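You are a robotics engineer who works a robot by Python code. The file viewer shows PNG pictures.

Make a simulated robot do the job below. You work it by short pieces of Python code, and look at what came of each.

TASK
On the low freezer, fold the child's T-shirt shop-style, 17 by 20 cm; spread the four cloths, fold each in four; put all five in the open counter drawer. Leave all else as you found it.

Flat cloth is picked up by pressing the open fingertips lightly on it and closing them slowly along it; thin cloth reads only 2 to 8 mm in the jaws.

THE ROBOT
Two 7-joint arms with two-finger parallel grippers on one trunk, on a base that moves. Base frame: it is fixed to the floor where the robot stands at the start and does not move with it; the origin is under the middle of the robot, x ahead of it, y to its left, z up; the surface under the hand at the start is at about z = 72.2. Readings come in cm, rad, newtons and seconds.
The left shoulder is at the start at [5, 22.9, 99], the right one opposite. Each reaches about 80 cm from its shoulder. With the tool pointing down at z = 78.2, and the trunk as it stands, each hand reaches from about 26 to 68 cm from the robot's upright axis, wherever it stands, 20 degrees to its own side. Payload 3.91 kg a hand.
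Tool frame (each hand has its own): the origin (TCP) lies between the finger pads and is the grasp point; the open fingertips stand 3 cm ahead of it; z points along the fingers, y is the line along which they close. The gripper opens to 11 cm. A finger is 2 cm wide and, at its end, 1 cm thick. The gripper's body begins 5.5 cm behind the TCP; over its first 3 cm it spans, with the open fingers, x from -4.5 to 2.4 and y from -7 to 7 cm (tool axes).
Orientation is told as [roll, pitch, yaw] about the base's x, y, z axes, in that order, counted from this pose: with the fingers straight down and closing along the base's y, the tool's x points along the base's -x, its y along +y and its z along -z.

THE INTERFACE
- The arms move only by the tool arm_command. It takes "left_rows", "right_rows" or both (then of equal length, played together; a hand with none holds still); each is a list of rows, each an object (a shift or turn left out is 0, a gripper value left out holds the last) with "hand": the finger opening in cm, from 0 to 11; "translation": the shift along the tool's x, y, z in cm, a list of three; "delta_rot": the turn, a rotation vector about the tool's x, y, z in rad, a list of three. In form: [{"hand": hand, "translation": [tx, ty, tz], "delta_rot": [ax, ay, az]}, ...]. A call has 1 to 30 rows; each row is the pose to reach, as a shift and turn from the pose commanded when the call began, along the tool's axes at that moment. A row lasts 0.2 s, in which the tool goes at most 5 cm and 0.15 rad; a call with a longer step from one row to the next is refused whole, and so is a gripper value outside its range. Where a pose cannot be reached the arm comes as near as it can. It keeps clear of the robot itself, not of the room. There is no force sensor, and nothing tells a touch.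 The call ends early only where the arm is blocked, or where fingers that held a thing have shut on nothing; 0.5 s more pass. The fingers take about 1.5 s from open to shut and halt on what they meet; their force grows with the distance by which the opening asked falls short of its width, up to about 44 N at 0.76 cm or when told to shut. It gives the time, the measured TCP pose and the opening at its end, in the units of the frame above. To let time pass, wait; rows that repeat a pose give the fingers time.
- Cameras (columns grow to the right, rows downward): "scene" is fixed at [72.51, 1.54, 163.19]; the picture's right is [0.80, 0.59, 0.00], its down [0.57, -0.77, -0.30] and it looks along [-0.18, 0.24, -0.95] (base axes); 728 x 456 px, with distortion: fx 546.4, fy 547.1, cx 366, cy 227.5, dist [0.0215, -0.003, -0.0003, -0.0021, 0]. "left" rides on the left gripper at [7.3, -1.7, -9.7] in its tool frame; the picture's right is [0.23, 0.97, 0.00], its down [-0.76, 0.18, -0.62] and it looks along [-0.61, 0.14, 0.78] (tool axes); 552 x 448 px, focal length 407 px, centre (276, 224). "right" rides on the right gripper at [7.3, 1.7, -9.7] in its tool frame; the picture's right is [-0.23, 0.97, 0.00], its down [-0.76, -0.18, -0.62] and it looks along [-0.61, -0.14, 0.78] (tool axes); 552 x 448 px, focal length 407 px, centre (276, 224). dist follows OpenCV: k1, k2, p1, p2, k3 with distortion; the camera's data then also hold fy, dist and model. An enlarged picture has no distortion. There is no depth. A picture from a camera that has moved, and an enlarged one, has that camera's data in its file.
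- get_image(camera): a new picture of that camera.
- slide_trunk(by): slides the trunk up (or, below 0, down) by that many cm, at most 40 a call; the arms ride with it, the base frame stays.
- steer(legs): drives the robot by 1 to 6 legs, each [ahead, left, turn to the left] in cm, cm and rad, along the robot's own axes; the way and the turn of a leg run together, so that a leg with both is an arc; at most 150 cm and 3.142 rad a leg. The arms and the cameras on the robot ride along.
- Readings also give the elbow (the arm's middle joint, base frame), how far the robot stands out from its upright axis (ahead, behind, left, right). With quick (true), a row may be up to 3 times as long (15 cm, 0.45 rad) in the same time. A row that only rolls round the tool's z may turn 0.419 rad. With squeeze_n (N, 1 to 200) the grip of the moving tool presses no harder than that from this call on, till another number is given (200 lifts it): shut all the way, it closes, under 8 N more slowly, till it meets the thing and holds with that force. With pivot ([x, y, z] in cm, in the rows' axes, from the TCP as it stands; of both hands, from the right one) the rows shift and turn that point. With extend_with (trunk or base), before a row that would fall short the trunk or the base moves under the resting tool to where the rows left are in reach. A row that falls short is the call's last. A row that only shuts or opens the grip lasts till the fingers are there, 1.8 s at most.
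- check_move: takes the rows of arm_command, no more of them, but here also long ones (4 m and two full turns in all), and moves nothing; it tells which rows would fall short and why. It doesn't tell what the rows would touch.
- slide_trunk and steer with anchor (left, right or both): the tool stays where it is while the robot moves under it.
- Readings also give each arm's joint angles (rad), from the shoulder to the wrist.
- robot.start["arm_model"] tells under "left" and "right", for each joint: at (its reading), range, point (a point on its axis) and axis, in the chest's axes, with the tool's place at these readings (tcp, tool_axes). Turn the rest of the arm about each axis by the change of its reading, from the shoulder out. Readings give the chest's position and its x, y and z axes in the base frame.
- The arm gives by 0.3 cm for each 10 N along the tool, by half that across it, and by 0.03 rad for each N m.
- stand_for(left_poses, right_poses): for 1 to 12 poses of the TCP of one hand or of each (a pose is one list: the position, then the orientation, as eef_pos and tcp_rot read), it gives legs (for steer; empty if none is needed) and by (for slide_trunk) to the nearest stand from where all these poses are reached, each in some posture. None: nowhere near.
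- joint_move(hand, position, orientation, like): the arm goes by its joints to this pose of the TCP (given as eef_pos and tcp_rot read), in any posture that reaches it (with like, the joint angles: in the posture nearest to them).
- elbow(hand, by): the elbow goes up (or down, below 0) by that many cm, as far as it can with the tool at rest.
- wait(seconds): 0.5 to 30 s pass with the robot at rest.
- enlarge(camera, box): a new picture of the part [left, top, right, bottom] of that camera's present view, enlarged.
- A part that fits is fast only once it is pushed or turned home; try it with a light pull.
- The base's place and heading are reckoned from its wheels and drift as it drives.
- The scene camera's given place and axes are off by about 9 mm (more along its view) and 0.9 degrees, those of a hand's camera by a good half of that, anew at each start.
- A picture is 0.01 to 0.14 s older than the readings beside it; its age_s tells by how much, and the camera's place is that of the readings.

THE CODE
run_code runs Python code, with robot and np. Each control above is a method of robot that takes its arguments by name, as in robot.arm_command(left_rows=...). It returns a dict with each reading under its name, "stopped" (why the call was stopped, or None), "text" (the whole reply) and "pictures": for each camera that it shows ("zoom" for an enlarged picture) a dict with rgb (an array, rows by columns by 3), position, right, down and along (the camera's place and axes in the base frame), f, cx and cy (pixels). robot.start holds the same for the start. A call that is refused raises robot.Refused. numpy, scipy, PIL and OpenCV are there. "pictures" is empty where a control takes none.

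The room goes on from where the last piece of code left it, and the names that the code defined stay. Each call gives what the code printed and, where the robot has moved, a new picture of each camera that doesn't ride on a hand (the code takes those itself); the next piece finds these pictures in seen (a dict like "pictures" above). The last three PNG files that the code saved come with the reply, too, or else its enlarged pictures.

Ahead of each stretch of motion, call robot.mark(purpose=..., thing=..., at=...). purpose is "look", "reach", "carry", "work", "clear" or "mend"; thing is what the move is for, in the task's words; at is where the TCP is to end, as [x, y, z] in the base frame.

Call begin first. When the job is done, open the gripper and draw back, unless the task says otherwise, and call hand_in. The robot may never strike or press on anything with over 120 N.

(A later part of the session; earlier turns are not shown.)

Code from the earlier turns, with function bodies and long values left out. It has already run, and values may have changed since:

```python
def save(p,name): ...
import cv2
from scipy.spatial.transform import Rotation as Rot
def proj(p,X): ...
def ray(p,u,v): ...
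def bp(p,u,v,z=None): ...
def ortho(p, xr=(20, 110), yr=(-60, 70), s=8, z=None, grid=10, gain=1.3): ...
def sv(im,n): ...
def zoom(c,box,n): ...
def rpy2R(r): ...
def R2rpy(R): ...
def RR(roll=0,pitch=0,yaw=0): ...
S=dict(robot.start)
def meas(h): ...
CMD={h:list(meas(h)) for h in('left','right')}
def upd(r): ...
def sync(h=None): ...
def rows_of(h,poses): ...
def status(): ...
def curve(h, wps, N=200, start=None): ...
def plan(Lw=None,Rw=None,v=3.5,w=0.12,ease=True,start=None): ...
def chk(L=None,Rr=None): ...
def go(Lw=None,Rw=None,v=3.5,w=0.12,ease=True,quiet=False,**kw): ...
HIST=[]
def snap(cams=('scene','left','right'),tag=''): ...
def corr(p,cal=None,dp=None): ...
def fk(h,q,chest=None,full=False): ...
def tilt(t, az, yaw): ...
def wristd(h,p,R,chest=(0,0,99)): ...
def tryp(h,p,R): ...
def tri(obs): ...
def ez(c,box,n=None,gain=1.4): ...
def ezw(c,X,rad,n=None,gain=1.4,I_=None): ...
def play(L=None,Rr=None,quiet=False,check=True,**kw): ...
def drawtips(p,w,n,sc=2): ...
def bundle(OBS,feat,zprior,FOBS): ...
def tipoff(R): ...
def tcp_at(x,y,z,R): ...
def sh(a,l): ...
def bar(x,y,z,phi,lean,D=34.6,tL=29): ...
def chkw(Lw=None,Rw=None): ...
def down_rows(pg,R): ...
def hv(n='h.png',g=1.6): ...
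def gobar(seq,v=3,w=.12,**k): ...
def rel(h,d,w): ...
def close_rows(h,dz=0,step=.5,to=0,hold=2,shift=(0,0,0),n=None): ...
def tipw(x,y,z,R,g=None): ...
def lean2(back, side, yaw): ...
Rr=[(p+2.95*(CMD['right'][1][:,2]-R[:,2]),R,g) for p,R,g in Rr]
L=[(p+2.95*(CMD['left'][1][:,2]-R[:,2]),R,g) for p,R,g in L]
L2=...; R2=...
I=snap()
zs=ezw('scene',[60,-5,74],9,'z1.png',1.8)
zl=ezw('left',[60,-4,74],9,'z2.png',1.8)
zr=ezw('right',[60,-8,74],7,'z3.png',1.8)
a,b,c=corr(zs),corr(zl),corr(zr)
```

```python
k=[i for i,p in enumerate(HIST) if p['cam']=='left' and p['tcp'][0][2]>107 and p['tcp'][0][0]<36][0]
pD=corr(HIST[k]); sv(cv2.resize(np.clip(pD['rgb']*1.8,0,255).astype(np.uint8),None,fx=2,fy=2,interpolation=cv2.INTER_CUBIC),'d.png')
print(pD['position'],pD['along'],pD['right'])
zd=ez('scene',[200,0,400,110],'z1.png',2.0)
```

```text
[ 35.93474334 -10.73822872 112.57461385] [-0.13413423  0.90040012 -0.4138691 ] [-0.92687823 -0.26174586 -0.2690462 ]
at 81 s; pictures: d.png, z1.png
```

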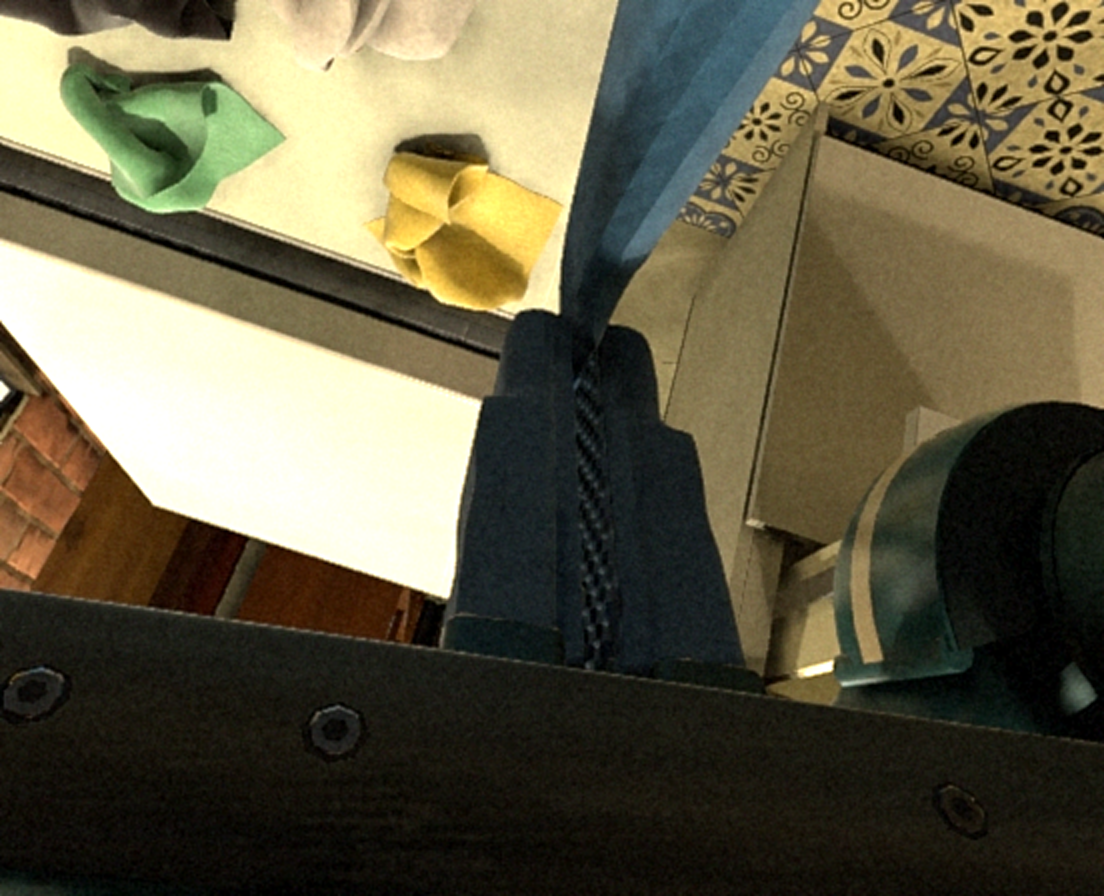

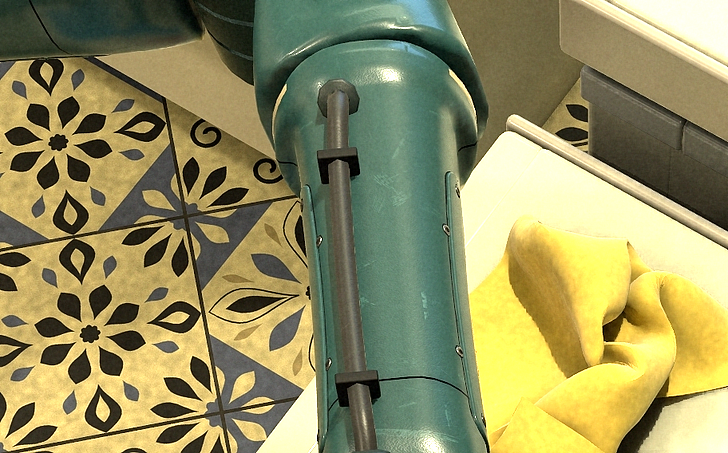

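```python
def slide_pose(x,y,phi,z=72.65,D=22.7):
    u=np.array([np.cos(np.radians(phi)),np.sin(np.radians(phi)),0]); M=np.array([x,y,z+2.95])
    return (M+D/2*u,RR(0,0,phi-180)),(M-D/2*u,RR(0,0,phi))
sseq=[(61.55,-17.35,94.2),(57,-14.5,70),(52.5,-11.8,40),(49.8,-10.3,10)]
W=[slide_pose(*s) for s in sseq]
print(chkw([w[0] for w in W],[w[1] for w in W]))
# the later fold
u=np.array([np.cos(np.radians(10)),np.sin(np.radians(10)),0]); n=np.array([-u[1],u[0],0])
def fw(s,z,lean,side=8,half=5.6):
    out=[]
    for sg,yaw in((1,-80),(-1,100)):
        R=Rot.from_rotvec(-np.radians(lean)*n).as_matrix()@Rot.from_rotvec(-sg*np.radians(side)*u).as_matrix()@RR(0,0,yaw)
        p=np.array([71,-6.5,z])-s*u+sg*half*n
        out.append((p-2.95*R[:,2],R))
    return out
for side in(0,8,15):
    W=[fw(4.5,72.7,8,side),fw(7,72.7,8,side),fw(13,81,20,side),fw(21,86,30,side),fw(28,81,45,side),fw(33,76,50,side)]
    print(side,chkw([w[0] for w in W],[w[1] for w in W]))
```

```text
every row is in reach
0 left hand would fall short: row 6 (row 6: the arm would meet the robot's body; short by 0.3 cm and 0.0 rad; the last pose is in reach with the trunk moved by 5.0 cm; with extend_with the robot looks for a place from which the rows are in reach)
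right hand would fall short: row 5, 6 (row 5: joint 4 at its end (1 is at the shoulder); short by 1.0 cm and 0.035 rad; the last pose is in reach with the trunk moved by 10.0 cm; with extend_with the robot looks for a place from which the rows are in reach)
8 left hand would fall short: row 6 (row 6: the arm would meet the robot's body; short by 0.8 cm and 0.017 rad; the last pose is in reach with the trunk moved by 5.0 cm; with extend_with the robot looks for a place from which the rows are in reach)
right hand would fall short: row 5, 6 (row 5: joint 4 at its end (1 is at the shoulder); short by 1.1 cm and 0.035 rad; the last pose is in reach with the trunk moved by 10.0 cm; with extend_with the robot looks for a place from which the rows are in reach)
15 left hand would fall short: row 6 (row 6: the arm would meet the robot's body; short by 0.8 cm and 0.017 rad; the last pose is in reach with the trunk moved by 5.0 cm; with extend_with the robot looks for a place from which the rows are in reach)
right hand would fall short: row 5, 6 (row 5: joint 4 at its end (1 is at the shoulder); short by 0.6 cm and 0.017 rad; the last pose is in reach with the trunk moved by 10.0 cm; with extend_with the robot looks for a place from which the rows are in reach)
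at 81 s; pictures: scene
```

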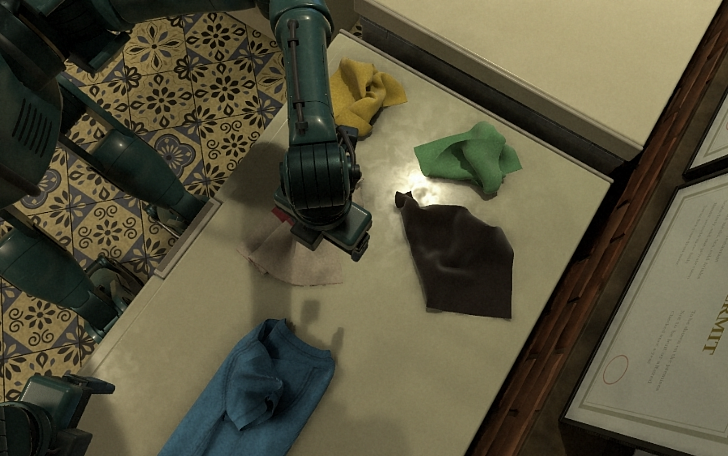

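```python
robot.mark(purpose='reach',thing="child's T-shirt",at=[60.2,-6,75.7])
(pL,RL),(pR,RRt)=slide_pose(61.25,-17.35,95.3,z=72.8)
L,Rr=plan([(pL+[0,1,7],RL,9.6),(pL+[0,0,1.2],RL,9.6)],[(pR+[-1,0,7],RRt,9.6),(pR+[0,0,1.2],RRt,9.6)],v=3,w=.13)
play(L+down_rows(pL,RL),Rr+down_rows(pR,RRt))
I=snap(); hv()
```

```text
left pos [60.14 -6.05 75.99] rpy [ -0.2  -0.1 -84.8] w 9.49 err [-0.06 -0.    0.24] aerr 0.005 elb [39.71, 15.71, 97.9]
  right pos [ 62.3  -28.67  75.87] rpy [-0.  -0.1 95.3] w 9.58 err [ 0.   -0.02  0.12] aerr 0.002 elb [36.0, -41.49, 101.6]
  t 84.6 chest [3.78, -3.68, 98.93] base [4.17, -3.47, 0.001]
at 85 s; pictures: scene, h.png
```

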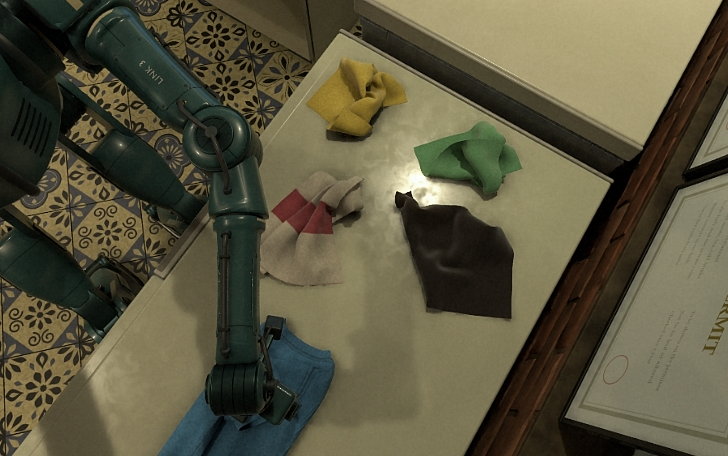

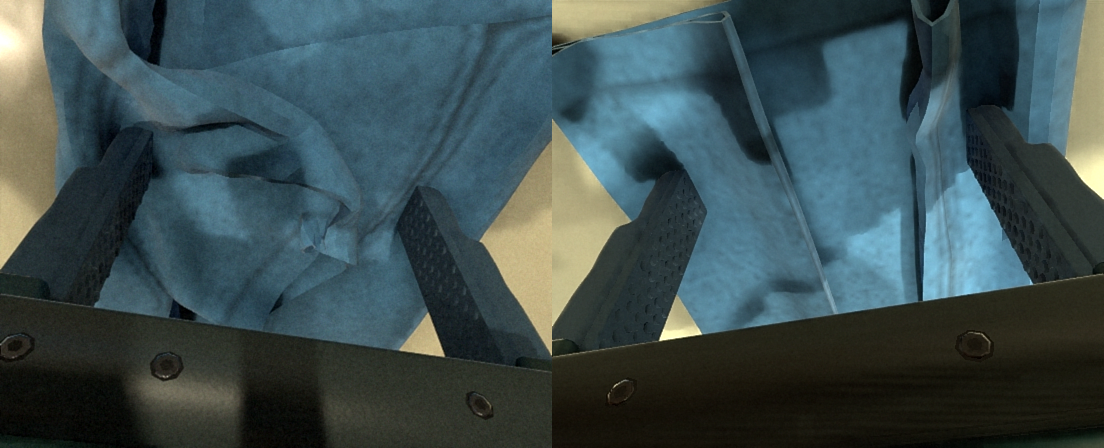

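```python
robot.mark(purpose='work',thing="child's T-shirt",at=[61,-8.3,75.7])
def sp(x,y,phi,zl=72.8,zr=72.7):
    a,b=slide_pose(x,y,phi,z=zl); return a,(b[0]+[0,0,zr-zl],b[1])
W=[sp(59.5,-16,84),sp(57,-14.5,70)]
go([w[0] for w in W],[w[1] for w in W],v=1.5,w=.07)
I=snap(); hv()
```

```text
left pos [60.76 -3.86 76.01] rpy [  -0.3   -0.1 -109.8] w 9.49 err [-0.12 -0.03  0.26] aerr 0.007 elb [39.81, 17.41, 97.8]
  right pos [ 53.13 -25.18  75.85] rpy [-0.2 -0.1 70.1] w 9.58 err [ 0.01 -0.01  0.2 ] aerr 0.005 elb [33.01, -45.6, 103.89]
  t 86.5 chest [3.78, -3.69, 98.98] base [4.17, -3.47, 0.001]
at 87 s; pictures: scene, h.png
```

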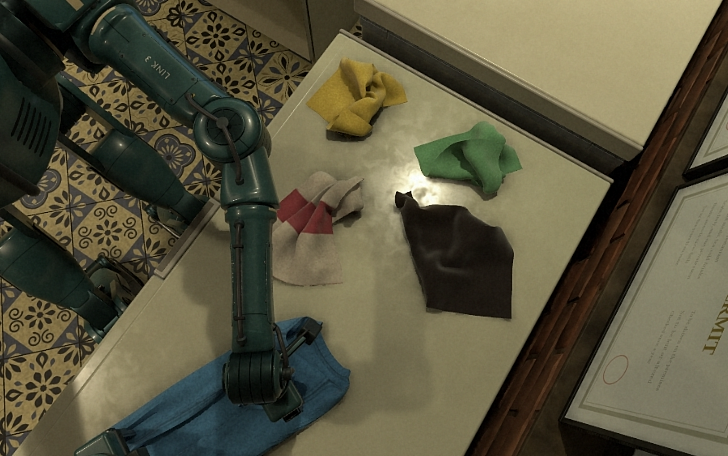

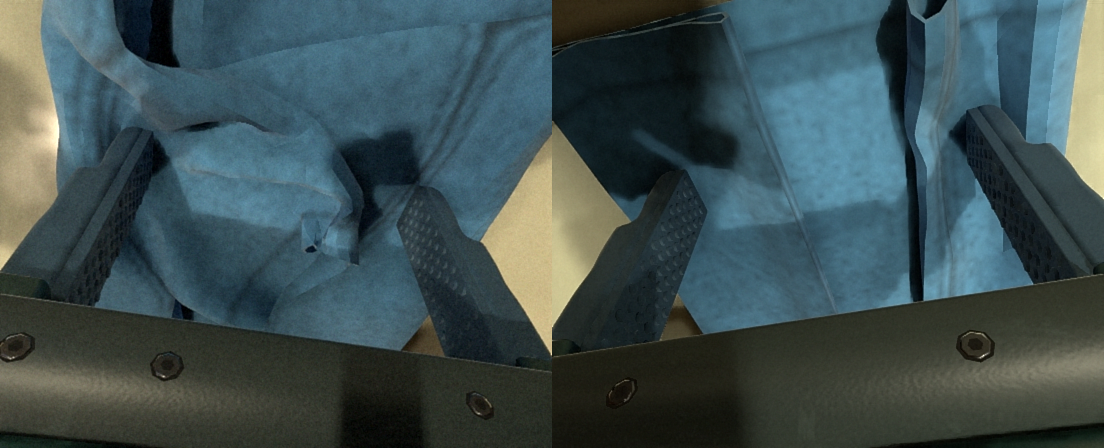

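```python
W=[sp(52.7,-12,40),sp(50,-11,9)]
go([w[0] for w in W],[w[1] for w in W],v=1.8,w=.08)
robot.mark(purpose='reach',thing="child's T-shirt",at=[66,-3,76])
pl,Rl=CMD['left']; pr,Rq=CMD['right']
go([(pl+[0,0,4],Rl),((61,6,90),RR(0,0,-85),7)],[(pr+[0,0,4],Rq),((54,-26,91),RR(0,0,60),7)],w=.13)
I=snap(); hv()
sv(ortho(corr(I['scene']),(28,80),(-30,15),s=16,z=73,grid=5),'o_s.png'); sv(ortho(corr(I['left']),(28,80),(-30,15),s=16,z=73,grid=5),'o_l.png')
```

```text
left pos [61.14 -9.11 76.  ] rpy [  -0.2   -0.1 -170.9] w 9.49 err [-0.07  0.11  0.25] aerr 0.005 elb [38.59, 10.5, 97.19]
  right pos [ 38.69 -12.78  75.8 ] rpy [0.1 0.1 8.9] w 9.58 err [-0.1  -0.    0.15] aerr 0.002 elb [35.72, -40.41, 106.4]
  t 90.1 chest [3.8, -3.68, 98.9] base [4.17, -3.47, 0.001]
  left pos [60.9  6.  90. ] rpy [ -0.1   0.2 -85.1] w 7.04 err [-0.1 -0.   0. ] aerr 0.004 elb [38.6, 25.68, 105.02]
  right pos [ 54.09 -25.98  90.9 ] rpy [ 0.3  0.3 60.1] w 7.02 err [ 0.09  0.02 -0.1 ] aerr 0.007 elb [31.61, -45.69, 108.19]
  t 93.4 chest [3.85, -3.69, 98.99] base [4.17, -3.47, 0.001]
at 93 s; pictures: scene, h.png, o_s.png, o_l.png
```

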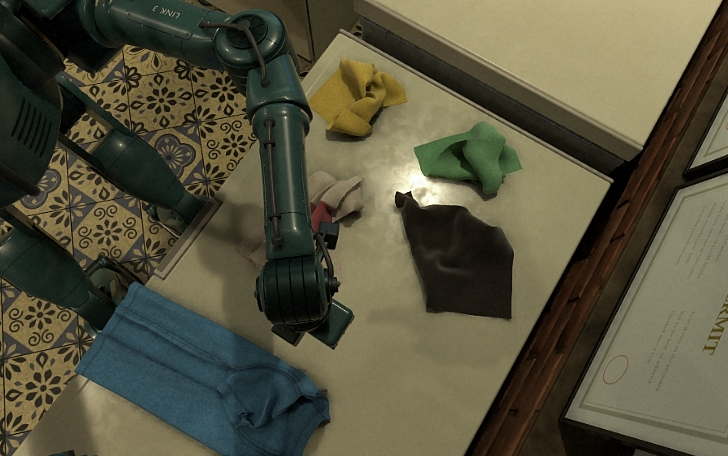

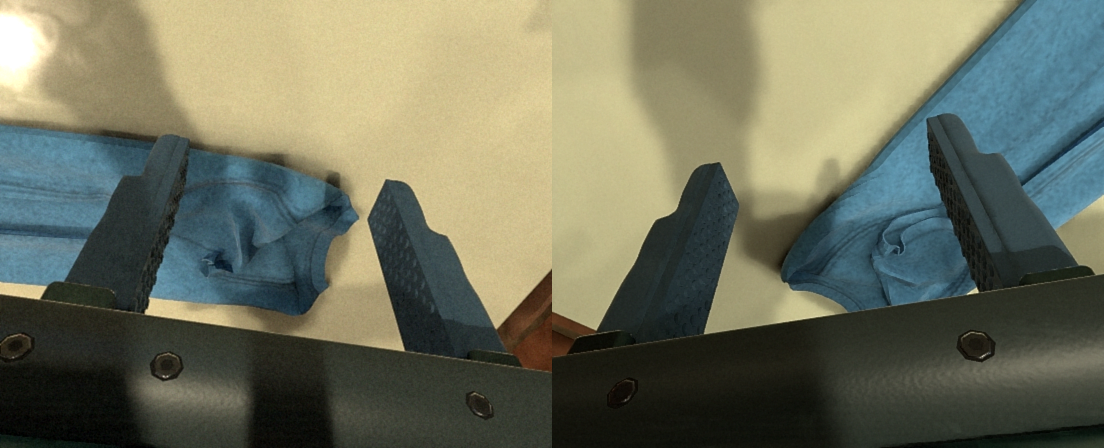

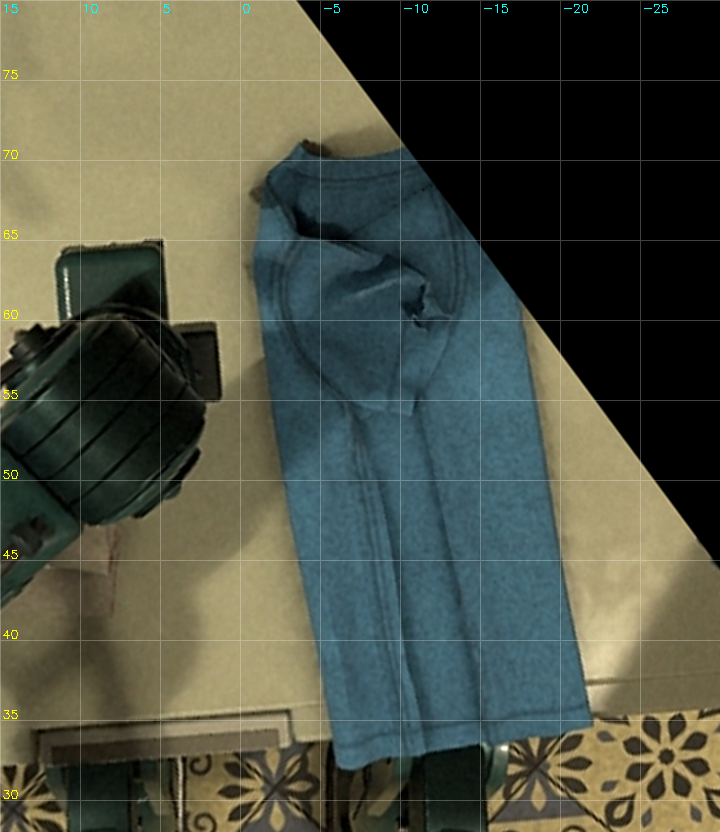

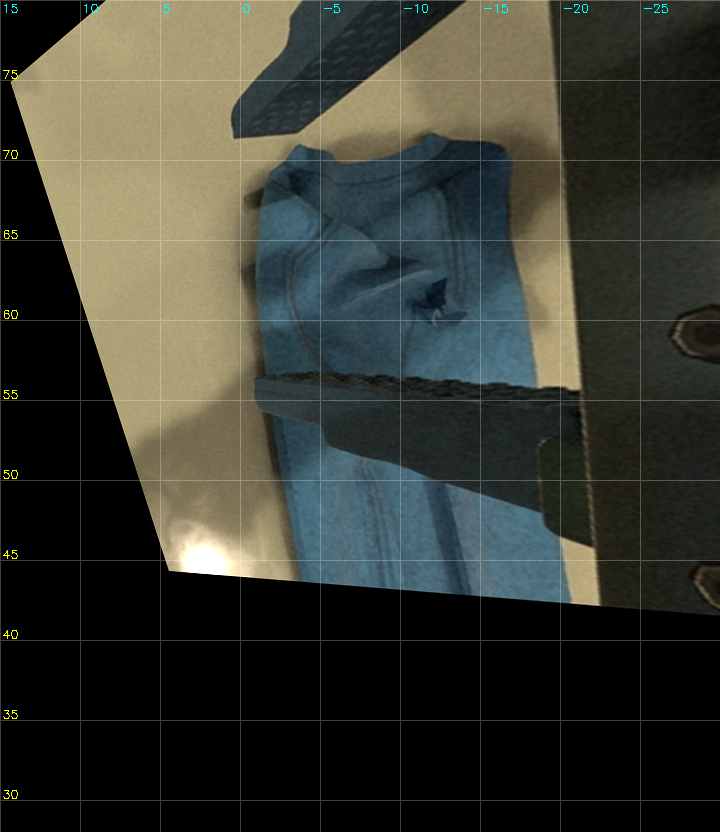

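```python
ph=np.radians(9.4); u=np.array([np.cos(ph),np.sin(ph),0]); n=np.array([-u[1],u[0],0])
def ori(lean,side,yaw): return Rot.from_rotvec(-np.radians(lean)*n).as_matrix()@Rot.from_rotvec(np.radians(side)*u).as_matrix()@RR(0,0,yaw)
def lowz(R,w): return min((R@np.array([sx*.95,sy*w/2,2.95]))[2] for sx in(-1,1) for sy in(-1,1))
def pinch_pose(x,y,z,R,w):
    p=np.array([x,y,0.])-2.95*R[:,2]; p[2]=z-lowz(R,w); return p
gL=np.array([67.1,-3.0]); gR=np.array([68.2,-13.9])
RL=ori(0,-16,-80.6); RRt=ori(0,10,99.4)
pL=pinch_pose(*gL,72.6,RL,5); pR=pinch_pose(*gR,72.65,RRt,3.8)
print(wristd('left',pL,RL,S['chest position']),wristd('right',pR,RRt,S['chest position']))
def foldw(ds,z,lean,sl=-16,sr=10):
    return tipw(*(gL-ds*u[:2]),z,ori(lean,sl,-80.6))[:2],tipw(*(gR-ds*u[:2]),z,ori(lean,sr,99.4))[:2]
for le in(35,42):
    W=[foldw(2,77,8),foldw(7.5,83.3,18),foldw(14.5,87,26),foldw(21.5,84,32),foldw(26,79,le-2),foldw(27.8,75.2,le),foldw(32,75.2,le-8)]
    print(chkw([(pL,RL)]+[w[0] for w in W],[(pR,RRt)]+[w[1] for w in W]))
```

```text
59.73251730420048 60.80478669016547
right hand would fall short: row 7, 8 (row 7: joint 4 at its end (1 is at the shoulder); short by 3.3 cm and 0.035 rad; the last pose is in reach with the trunk moved by 10.0 cm; with extend_with the robot looks for a place from which the rows are in reach)
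right hand would fall short: row 6, 7, 8 (row 6: joint 4 at its end (1 is at the shoulder); short by 1.9 cm and 0.035 rad; the last pose is in reach with the trunk moved by 10.0 cm; with extend_with the robot looks for a place from which the rows are in reach)
at 93 s; pictures: scene
```

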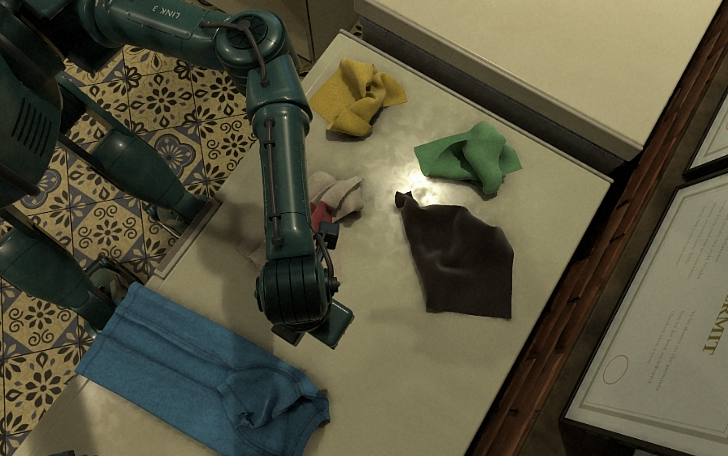

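```python
RRt=ori(1,11,99.4); pR=pinch_pose(*gR,72.65,RRt,3.8)
L,Rr=plan([(pL+[-.5,.8,5],RL,5),(pL+[0,0,1],RL,5)],[(pR+[-.5,-.8,5],RRt,3.8),(pR+[0,0,1],RRt,3.8)],v=3,w=.13)
play(L+down_rows(pL,RL),Rr+down_rows(pR,RRt))
I=snap(); hv()
```

```text
left pos [66.9  -2.12 75.96] rpy [ -0.  -16.1 -80.9] w 4.97 err [-0.07  0.08  0.26] aerr 0.006 elb [39.7, 17.39, 96.1]
  right pos [ 68.18 -14.51  75.8 ] rpy [ -0.8 -11.1  99.6] w 3.78 err [-0.06 -0.05  0.04] aerr 0.004 elb [39.92, -26.61, 96.99]
  t 96.2 chest [3.8, -3.69, 98.95] base [4.17, -3.47, 0.001]
at 96 s; pictures: scene, h.png
```

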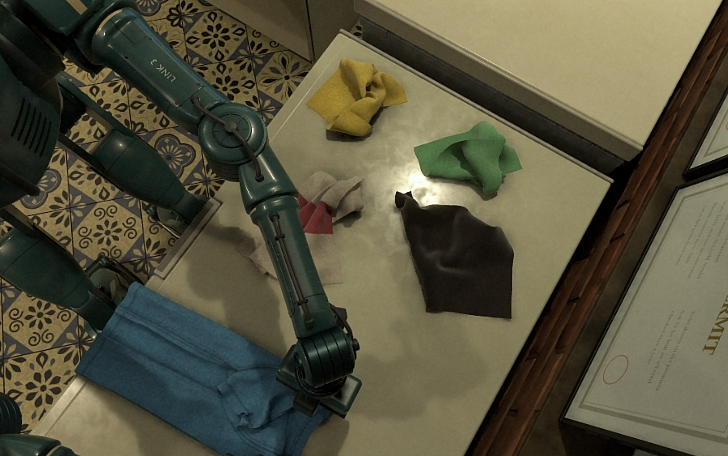

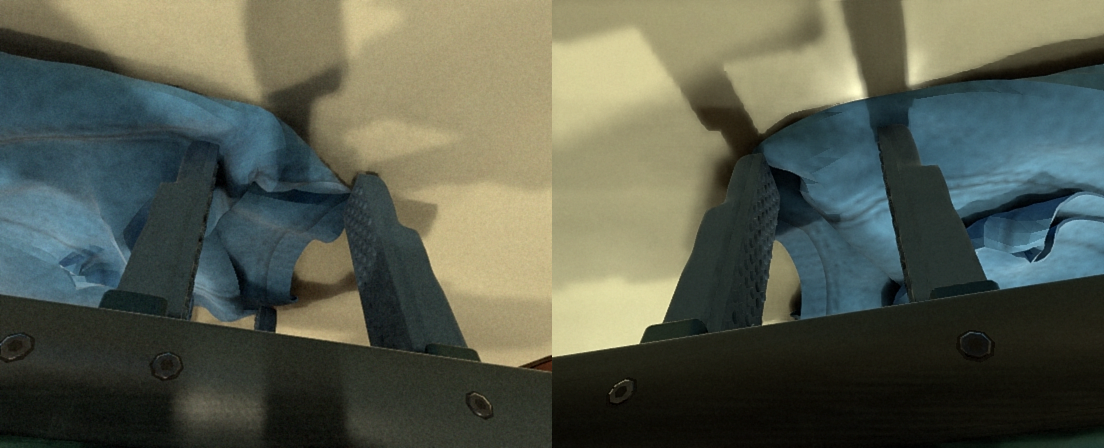

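```python
Lc=close_rows('left',dz=.05,n=10); Rc=close_rows('right',dz=-.2,n=10)
play([rel('left',[0,0,.05],None)]+Lc,[rel('right',[0,0,-.2],None)]+Rc)
I=snap(('left','right')); hv('h0.png')
robot.mark(purpose='work',thing="child's T-shirt",at=[39,-7.5,77.5])
assert S['left_gripper_width']>.15 and S['right_gripper_width']>.15
W=[foldw(1.8,77,6,-14,10),foldw(7.5,83.3,14,-11,9),foldw(14.5,87,22,-8,8)]
go([w[0] for w in W],[w[1] for w in W],v=2.2,w=.1)
I=snap(); hv(); ezw('scene',[52,-10,78],20,'z1.png',1.6)
```

```text
left pos [66.87 -2.19 75.97] rpy [ -0.  -16.2 -80.5] w 0.65 err [-0.1   0.01  0.22] aerr 0.004 elb [39.7, 17.39, 96.1]
  right pos [ 68.28 -14.48  75.81] rpy [ -1.  -10.9  99.6] w 0.32 err [ 0.04 -0.02  0.25] aerr 0.002 elb [39.88, -26.5, 97.0]
  t 105.7 chest [3.78, -3.68, 98.96] base [4.17, -3.47, 0.001]
  left pos [51.62 -5.11 89.73] rpy [ 22.   -7.4 -83.6] w 0.59 err [-0.03  0.03  0.02] aerr 0.003 elb [37.92, 25.71, 107.9]
  right pos [ 52.96 -16.83  89.65] rpy [-22.1  -7.3 102.6] w 0.32 err [ 0.08  0.02 -0.06] aerr 0.005 elb [31.2, -46.51, 107.21]
  t 108.6 chest [3.84, -3.68, 98.99] base [4.17, -3.47, 0.001]
at 109 s; pictures: scene, h0.png, h.png, z1.png
```

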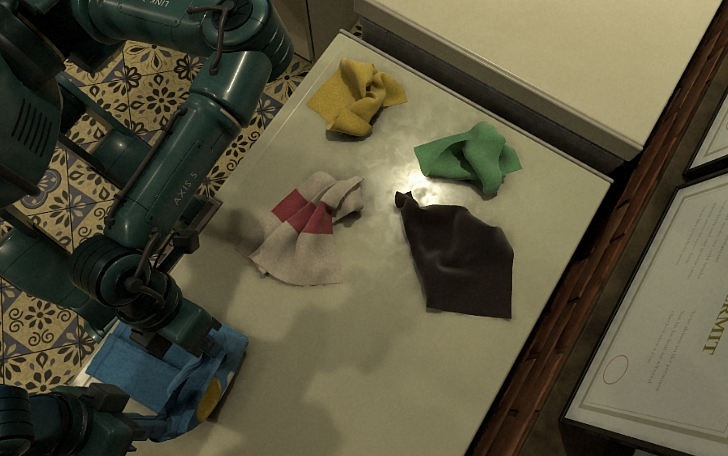

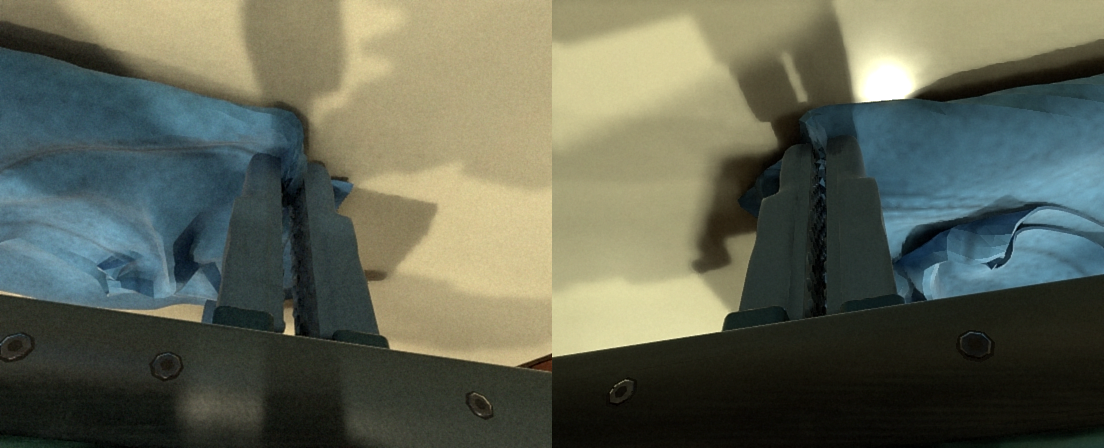

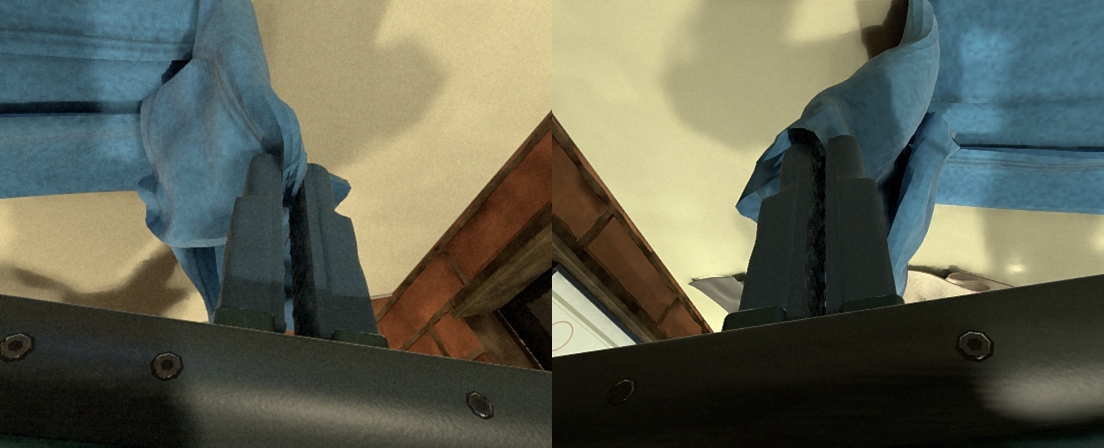

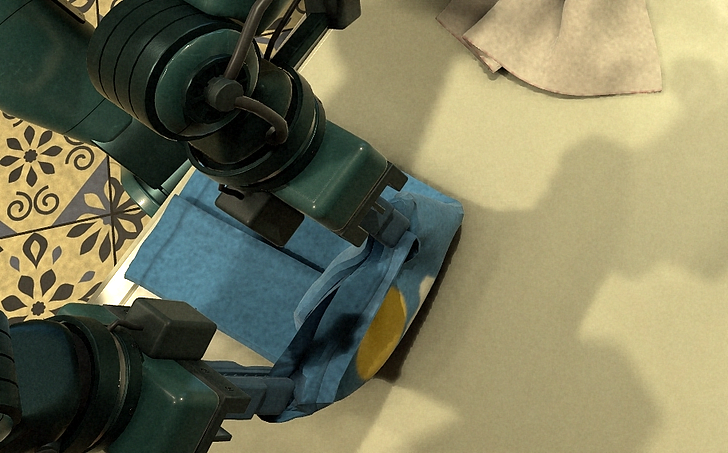

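```python
zz=corr(ezw('scene',[52,-10,78],20)); print('hem R',bp(zz,127,277,72.8),'spine',bp(zz,463,207,73.5))
r=robot.slide_trunk(by=12,anchor='both'); upd(r); status(); sync()
W=[foldw(21.5,84,32,-8,8),foldw(26,79,40,-8,8),foldw(27.5,75.6,44,-8,8)]
print(chkw([w[0] for w in W],[w[1] for w in W]))
go([w[0] for w in W],[w[1] for w in W],v=2.2,w=.1)
I=snap(); hv(); zz=ezw('scene',[45,-12,75],16,'z1.png',1.6)
```

```text
hem R [ 36.31382913 -21.15558819  72.8       ] spine [53.16051527 -2.01201046 73.5       ]
  left pos [51.64 -5.1  89.67] rpy [ 22.   -7.4 -83.6] w 0.59 err [-0.01  0.04 -0.04] aerr 0.003 elb [39.22, 25.21, 114.02]
  right pos [ 52.98 -16.86  89.57] rpy [-22.   -7.3 102.5] w 0.32 err [ 0.1  -0.01 -0.14] aerr 0.005 elb [32.59, -46.29, 114.41]
  t 111.1 chest [3.84, -3.68, 110.89] base [4.17, -3.47, 0.001]
every row is in reach
  left pos [37.87 -7.4  77.75] rpy [ 44.1  -5.9 -86.2] w 0.58 err [-0.03  0.02  0.05] aerr 0.004 elb [39.21, 14.98, 105.8]
  right pos [ 39.04 -19.07  77.8 ] rpy [-44.3  -5.9 104.8] w 0.31 err [-0.09  0.06  0.1 ] aerr 0.004 elb [26.31, -51.28, 103.59]
  t 113.8 chest [3.84, -3.68, 110.87] base [4.17, -3.47, 0.001]
at 114 s; pictures: scene, h.png, z1.png
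```

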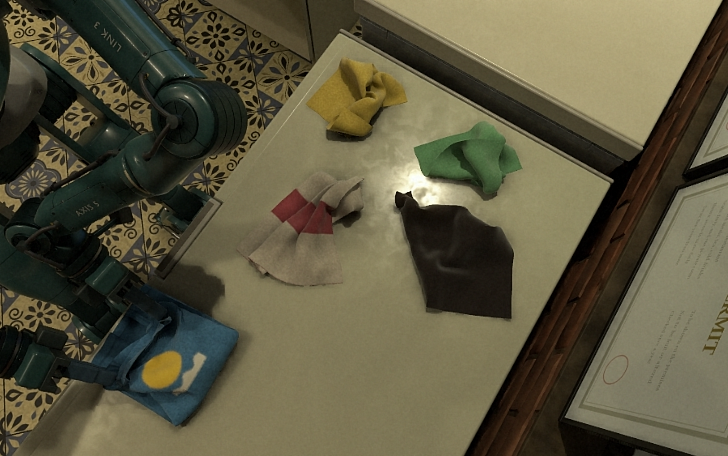

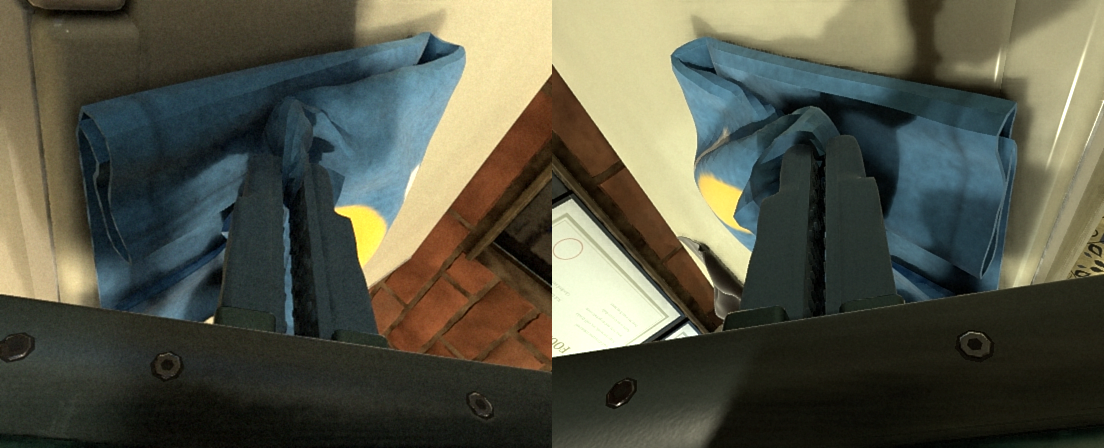

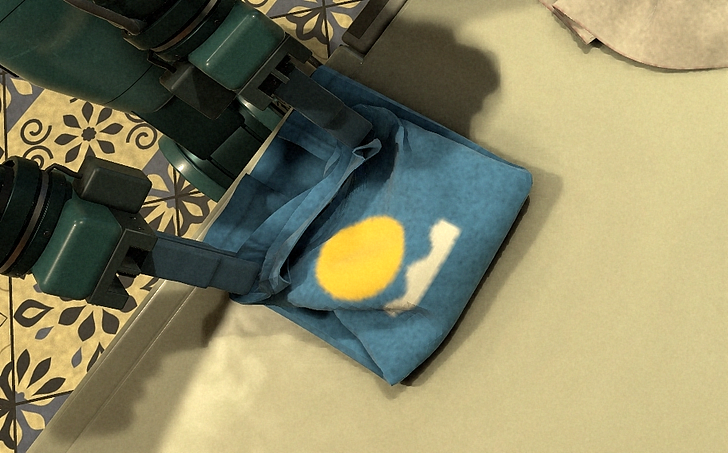

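```python
q=corr(zz); a=corr(I['left']); b=corr(I['right'])
sl,e=tri([(q,531,175),(a,464,48)]); sr,e2=tri([(q,397,383),(b,120,57)]); print(sl,e,sr,e2)
hl=bp(a,80,108,73); hr=bp(b,465,104,73); print(hl,hr,(sl-hl)@u,(sr-hr)@u)
print(tri([(q,360,257),(a,345,235)]))
```

```text
[51.53322034 -2.32268887 74.81698014] [0.14, 0.14] [ 53.1975889  -17.96271384  74.00030928] [0.13, 0.13]
[33.66840445 -5.64147878 73.        ] [ 36.14419752 -21.3194666   73.        ] 18.166974579029585 17.372646077508772
(array([ 46.65167572, -12.73684406,  76.4626187 ]), [0.46, 0.46])
at 114 s; pictures: none, as the robot has not moved
```

```python
def fw2(dl,dr,z,lean,g):
    return (*tipw(*(gL-dl*u[:2]),z,ori(lean,-8,-80.6))[:2],g),(*tipw(*(gR-dr*u[:2]),z,ori(lean,8,99.4))[:2],g)
W=[fw2(28.2,28,75.5,44,None),fw2(29.1,28.6,75.3,44,None),fw2(29.7,29.2,75.1,44,None),fw2(29.7,29.2,75.1,44,None),fw2(29.7,29.2,75.4,42,1.6),fw2(29.7,29.2,75.7,38,2.8),fw2(29.7,29.2,75.9,33,4),fw2(29.7,29.2,75.9,28,4.8)]
play([w[0] for w in W],[w[1] for w in W])
I=snap(); hv(); zz=ezw('scene',[45,-12,75],16,'z1.png',1.6)
```

```text
left pos [36.39 -7.66 78.6 ] rpy [ 28.2  -7.1 -84.3] w 4.84 err [0.01 0.01 0.12] aerr 0.002 elb [39.61, 18.5, 106.48]
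  right pos [ 38.05 -19.22  78.56] rpy [-28.4  -7.3 102.9] w 4.79 err [-0.06  0.08  0.08] aerr 0.007 elb [27.78, -50.92, 107.0]
  t 115.8 chest [3.85, -3.65, 111.02] base [4.17, -3.47, 0.001]
at 116 s; pictures: scene, h.png, z1.png
```

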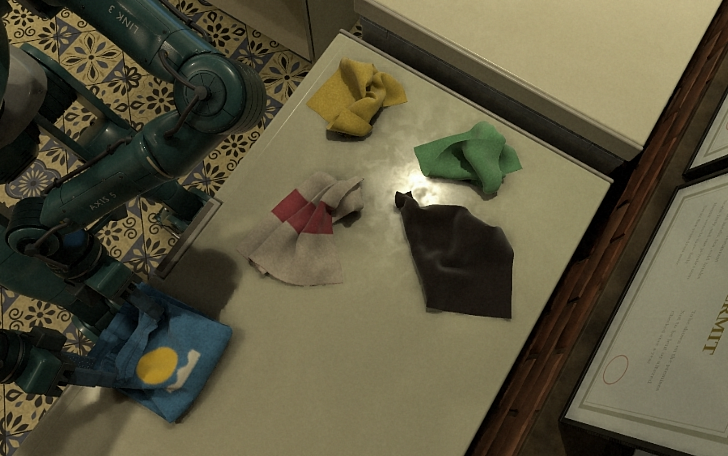

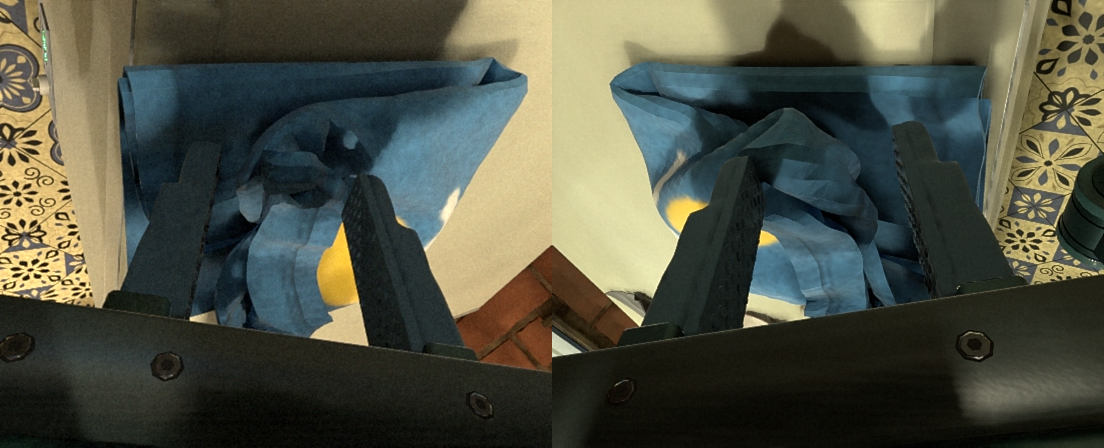

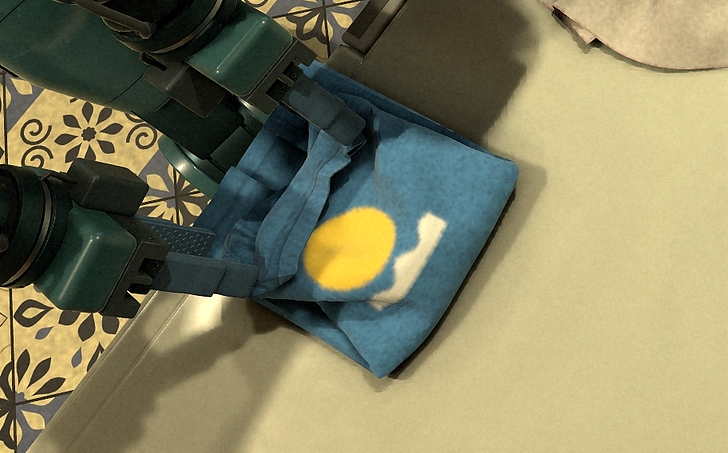

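```python
zs=ezw('scene',[39,-12,76],9,'z1.png',1.9); zl=ez('left',[190,90,440,340],'z2.png',2); zr=ez('right',[100,90,400,340],'z3.png',2)
```

```text
at 116 s; pictures: z1.png, z2.png, z3.png
```

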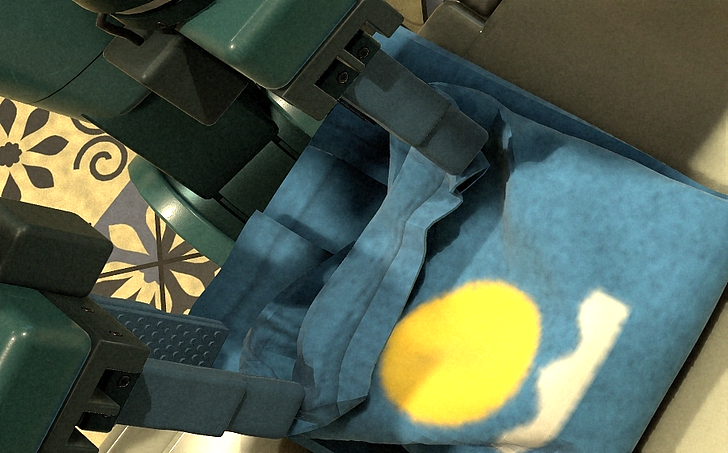

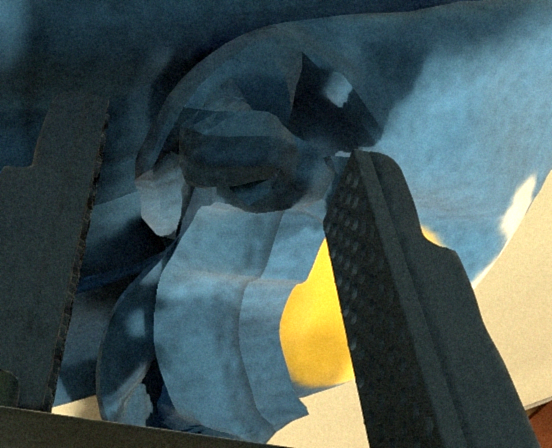

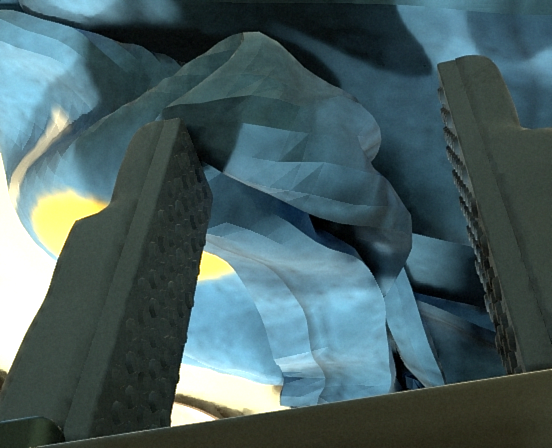

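```python
a,b,c=corr(zs),corr(zl),corr(zr)
for nme,o in dict(tipR=[(a,366,402),(b,307,413)],tipL=[(a,462,200),(c,281,405)],notchL=[(a,428,230),(c,275,360)],notchL2=[(a,428,230),(b,304,281)],mid=[(a,398,320),(b,280,335)],apex=[(a,298,345),(b,157,330)],apexL=[(a,385,205),(b,178,240)],sun=[(a,460,352),(b,335,330)]).items():
    X,e=tri(o); print(nme,np.round(X,2),e)
for h in('left','right'):
    p,R=meas(h); print(h,[np.round(p+R@np.array([0,s*2.4,2.95]),2) for s in(-1,1)])
```

```text
tipR [ 44.21 -16.49  77.86] [0.12, 0.12]
tipL [41.33 -8.57 77.29] [0.41, 0.41]
notchL [ 41.22 -10.37  76.93] [0.13, 0.13]
notchL2 [ 41.23 -10.6   77.  ] [0.22, 0.22]
mid [ 42.54 -13.84  76.48] [0.16, 0.16]
apex [ 39.92 -16.71  74.38] [0.63, 0.63]
apexL [ 38.56 -11.05  75.08] [0.06, 0.06]
sun [ 45.01 -13.66  76.43] [0.6, 0.6]
left [array([35.72, -8.19, 74.89]), array([39.9 , -7.49, 77.14])]
right [array([ 41.43, -18.25,  77.12]), array([ 37.25, -18.91,  74.85])]
at 116 s; pictures: none, as the robot has not moved
```

```python
robot.mark(purpose='work',thing="child's T-shirt",at=[33,-9.3,79])
OL=lambda le,sd=-13: ori(le,sd,-80.6); OR=lambda le,sd=13: ori(le,sd,99.4)
Lw=[tipw(38,-7.7,79.8,OL(18),4.8),tipw(43.3,-7.5,79.8,OL(3),.6),tipw(43.9,-7.8,75.7,OL(0),.6)]
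Rw=[tipw(39.7,-18.6,80.3,OR(18),4.8),tipw(46,-17,80.5,OR(3),.6),tipw(46.7,-17.1,76.1,OR(0),.6)]
go(Lw,Rw,v=2.2,w=.12)
I=snap(('left','right')); hv('h0.png')
Lw=[tipw(42,-8.1,76.0,OL(0)),tipw(39,-8.5,76.9,OL(0)),tipw(36.5,-8.9,76.6,OL(3))]
Rw=[tipw(44,-17.5,76.4,OR(0)),tipw(40.5,-18,77.1,OR(0)),tipw(38,-18.4,76.7,OR(3))]
go(Lw,Rw,v=1.2)
I=snap(); hv(); zs=ezw('scene',[41,-12,76],14,'z1.png',1.8)
```

```text
left pos [43.73 -7.12 78.66] rpy [  0.3 -13.  -80.9] w 0.59 err [-0.06  0.03  0.09] aerr 0.006 elb [38.9, 25.4, 106.3]
  right pos [ 46.78 -17.75  79.05] rpy [  0.3 -13.3  99.2] w 0.7 err [-0.03  0.    0.08] aerr 0.008 elb [33.61, -45.4, 110.39]
  t 118.4 chest [3.85, -3.67, 111.01] base [4.17, -3.47, 0.001]
  left pos [36.25 -8.23 79.56] rpy [  3.1 -13.  -81.5] w 0.59 err [0.01 0.04 0.09] aerr 0.004 elb [39.2, 24.3, 106.7]
  right pos [ 37.84 -19.06  79.67] rpy [ -3.  -13.1  99.9] w 0.59 err [-0.12  0.02  0.1 ] aerr 0.004 elb [29.8, -49.49, 110.99]
  t 120.7 chest [3.84, -3.68, 110.93] base [4.17, -3.47, 0.001]
at 121 s; pictures: scene, h0.png, h.png, z1.png
```

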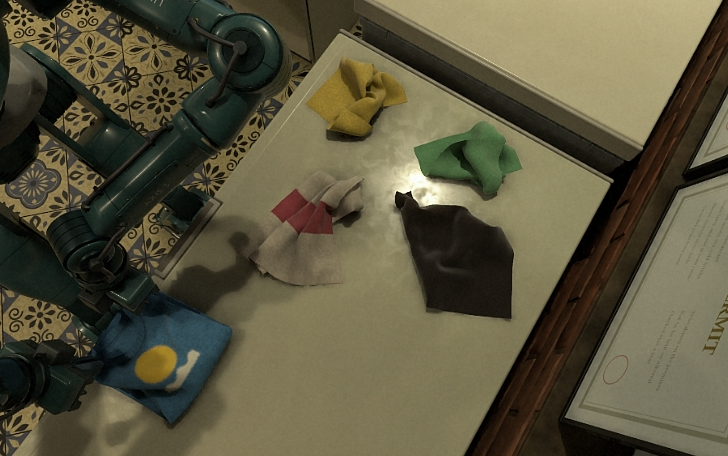

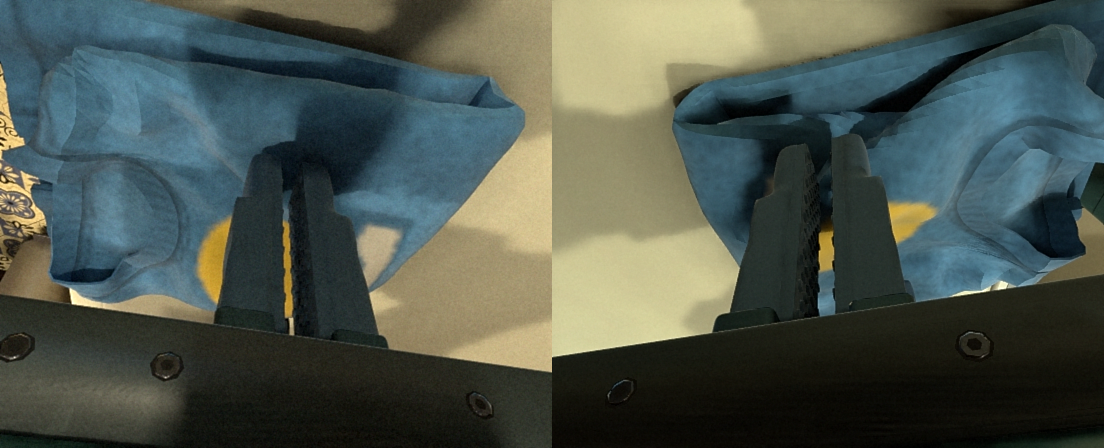

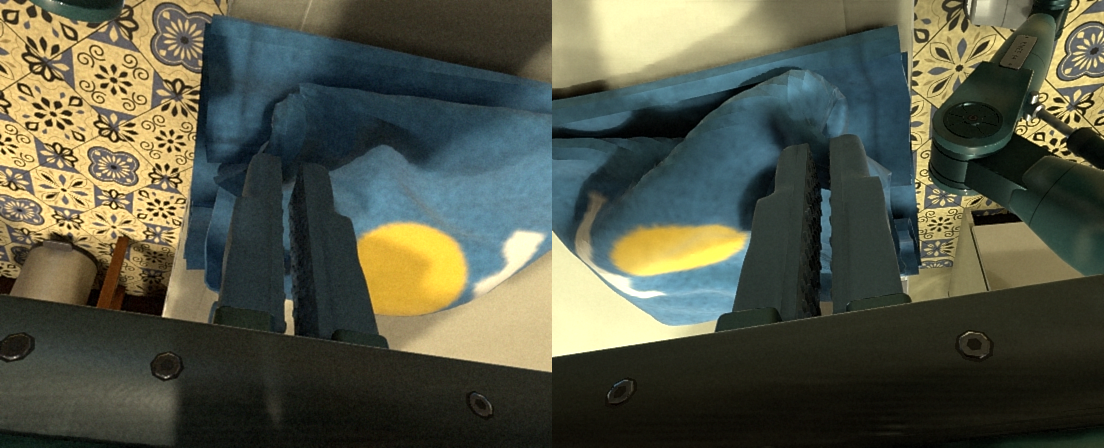

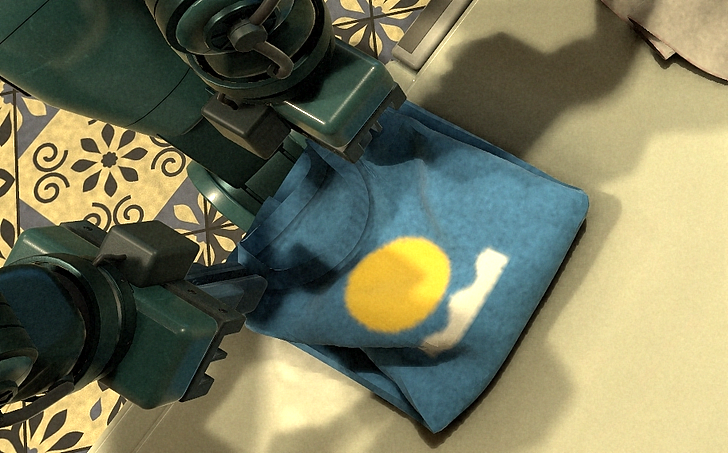

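```python
robot.mark(purpose='clear',thing="child's T-shirt",at=[40,20,94])
go([tipw(35.5,-8.5,81,OL(3),.6),((40,22,94),RR(0,0,-10),8)],[tipw(37,-19,81,OR(3),.6),((41,-27,92),RR(0,0,75),9)],w=.13)
I=snap(); hv(); zs=ezw('scene',[41,-12,75],14,'z1.png',1.8)
sv(ortho(corr(zs),(28,56),(-27,2),s=24,z=73.5,grid=5),'o_s.png')
```

```text
left pos [39.97 22.08 94.06] rpy [ -0.2  -0.1 -10.1] w 8.08 err [-0.03  0.08  0.06] aerr 0.004 elb [22.8, 46.89, 113.1]
  right pos [ 40.98 -27.05  92.11] rpy [ 0.1 -0.2 74.7] w 9.05 err [-0.02 -0.05  0.11] aerr 0.007 elb [25.39, -52.2, 116.8]
  t 123.8 chest [3.84, -3.69, 110.92] base [4.17, -3.47, 0.001]
at 124 s; pictures: scene, h.png, z1.png, o_s.png
```

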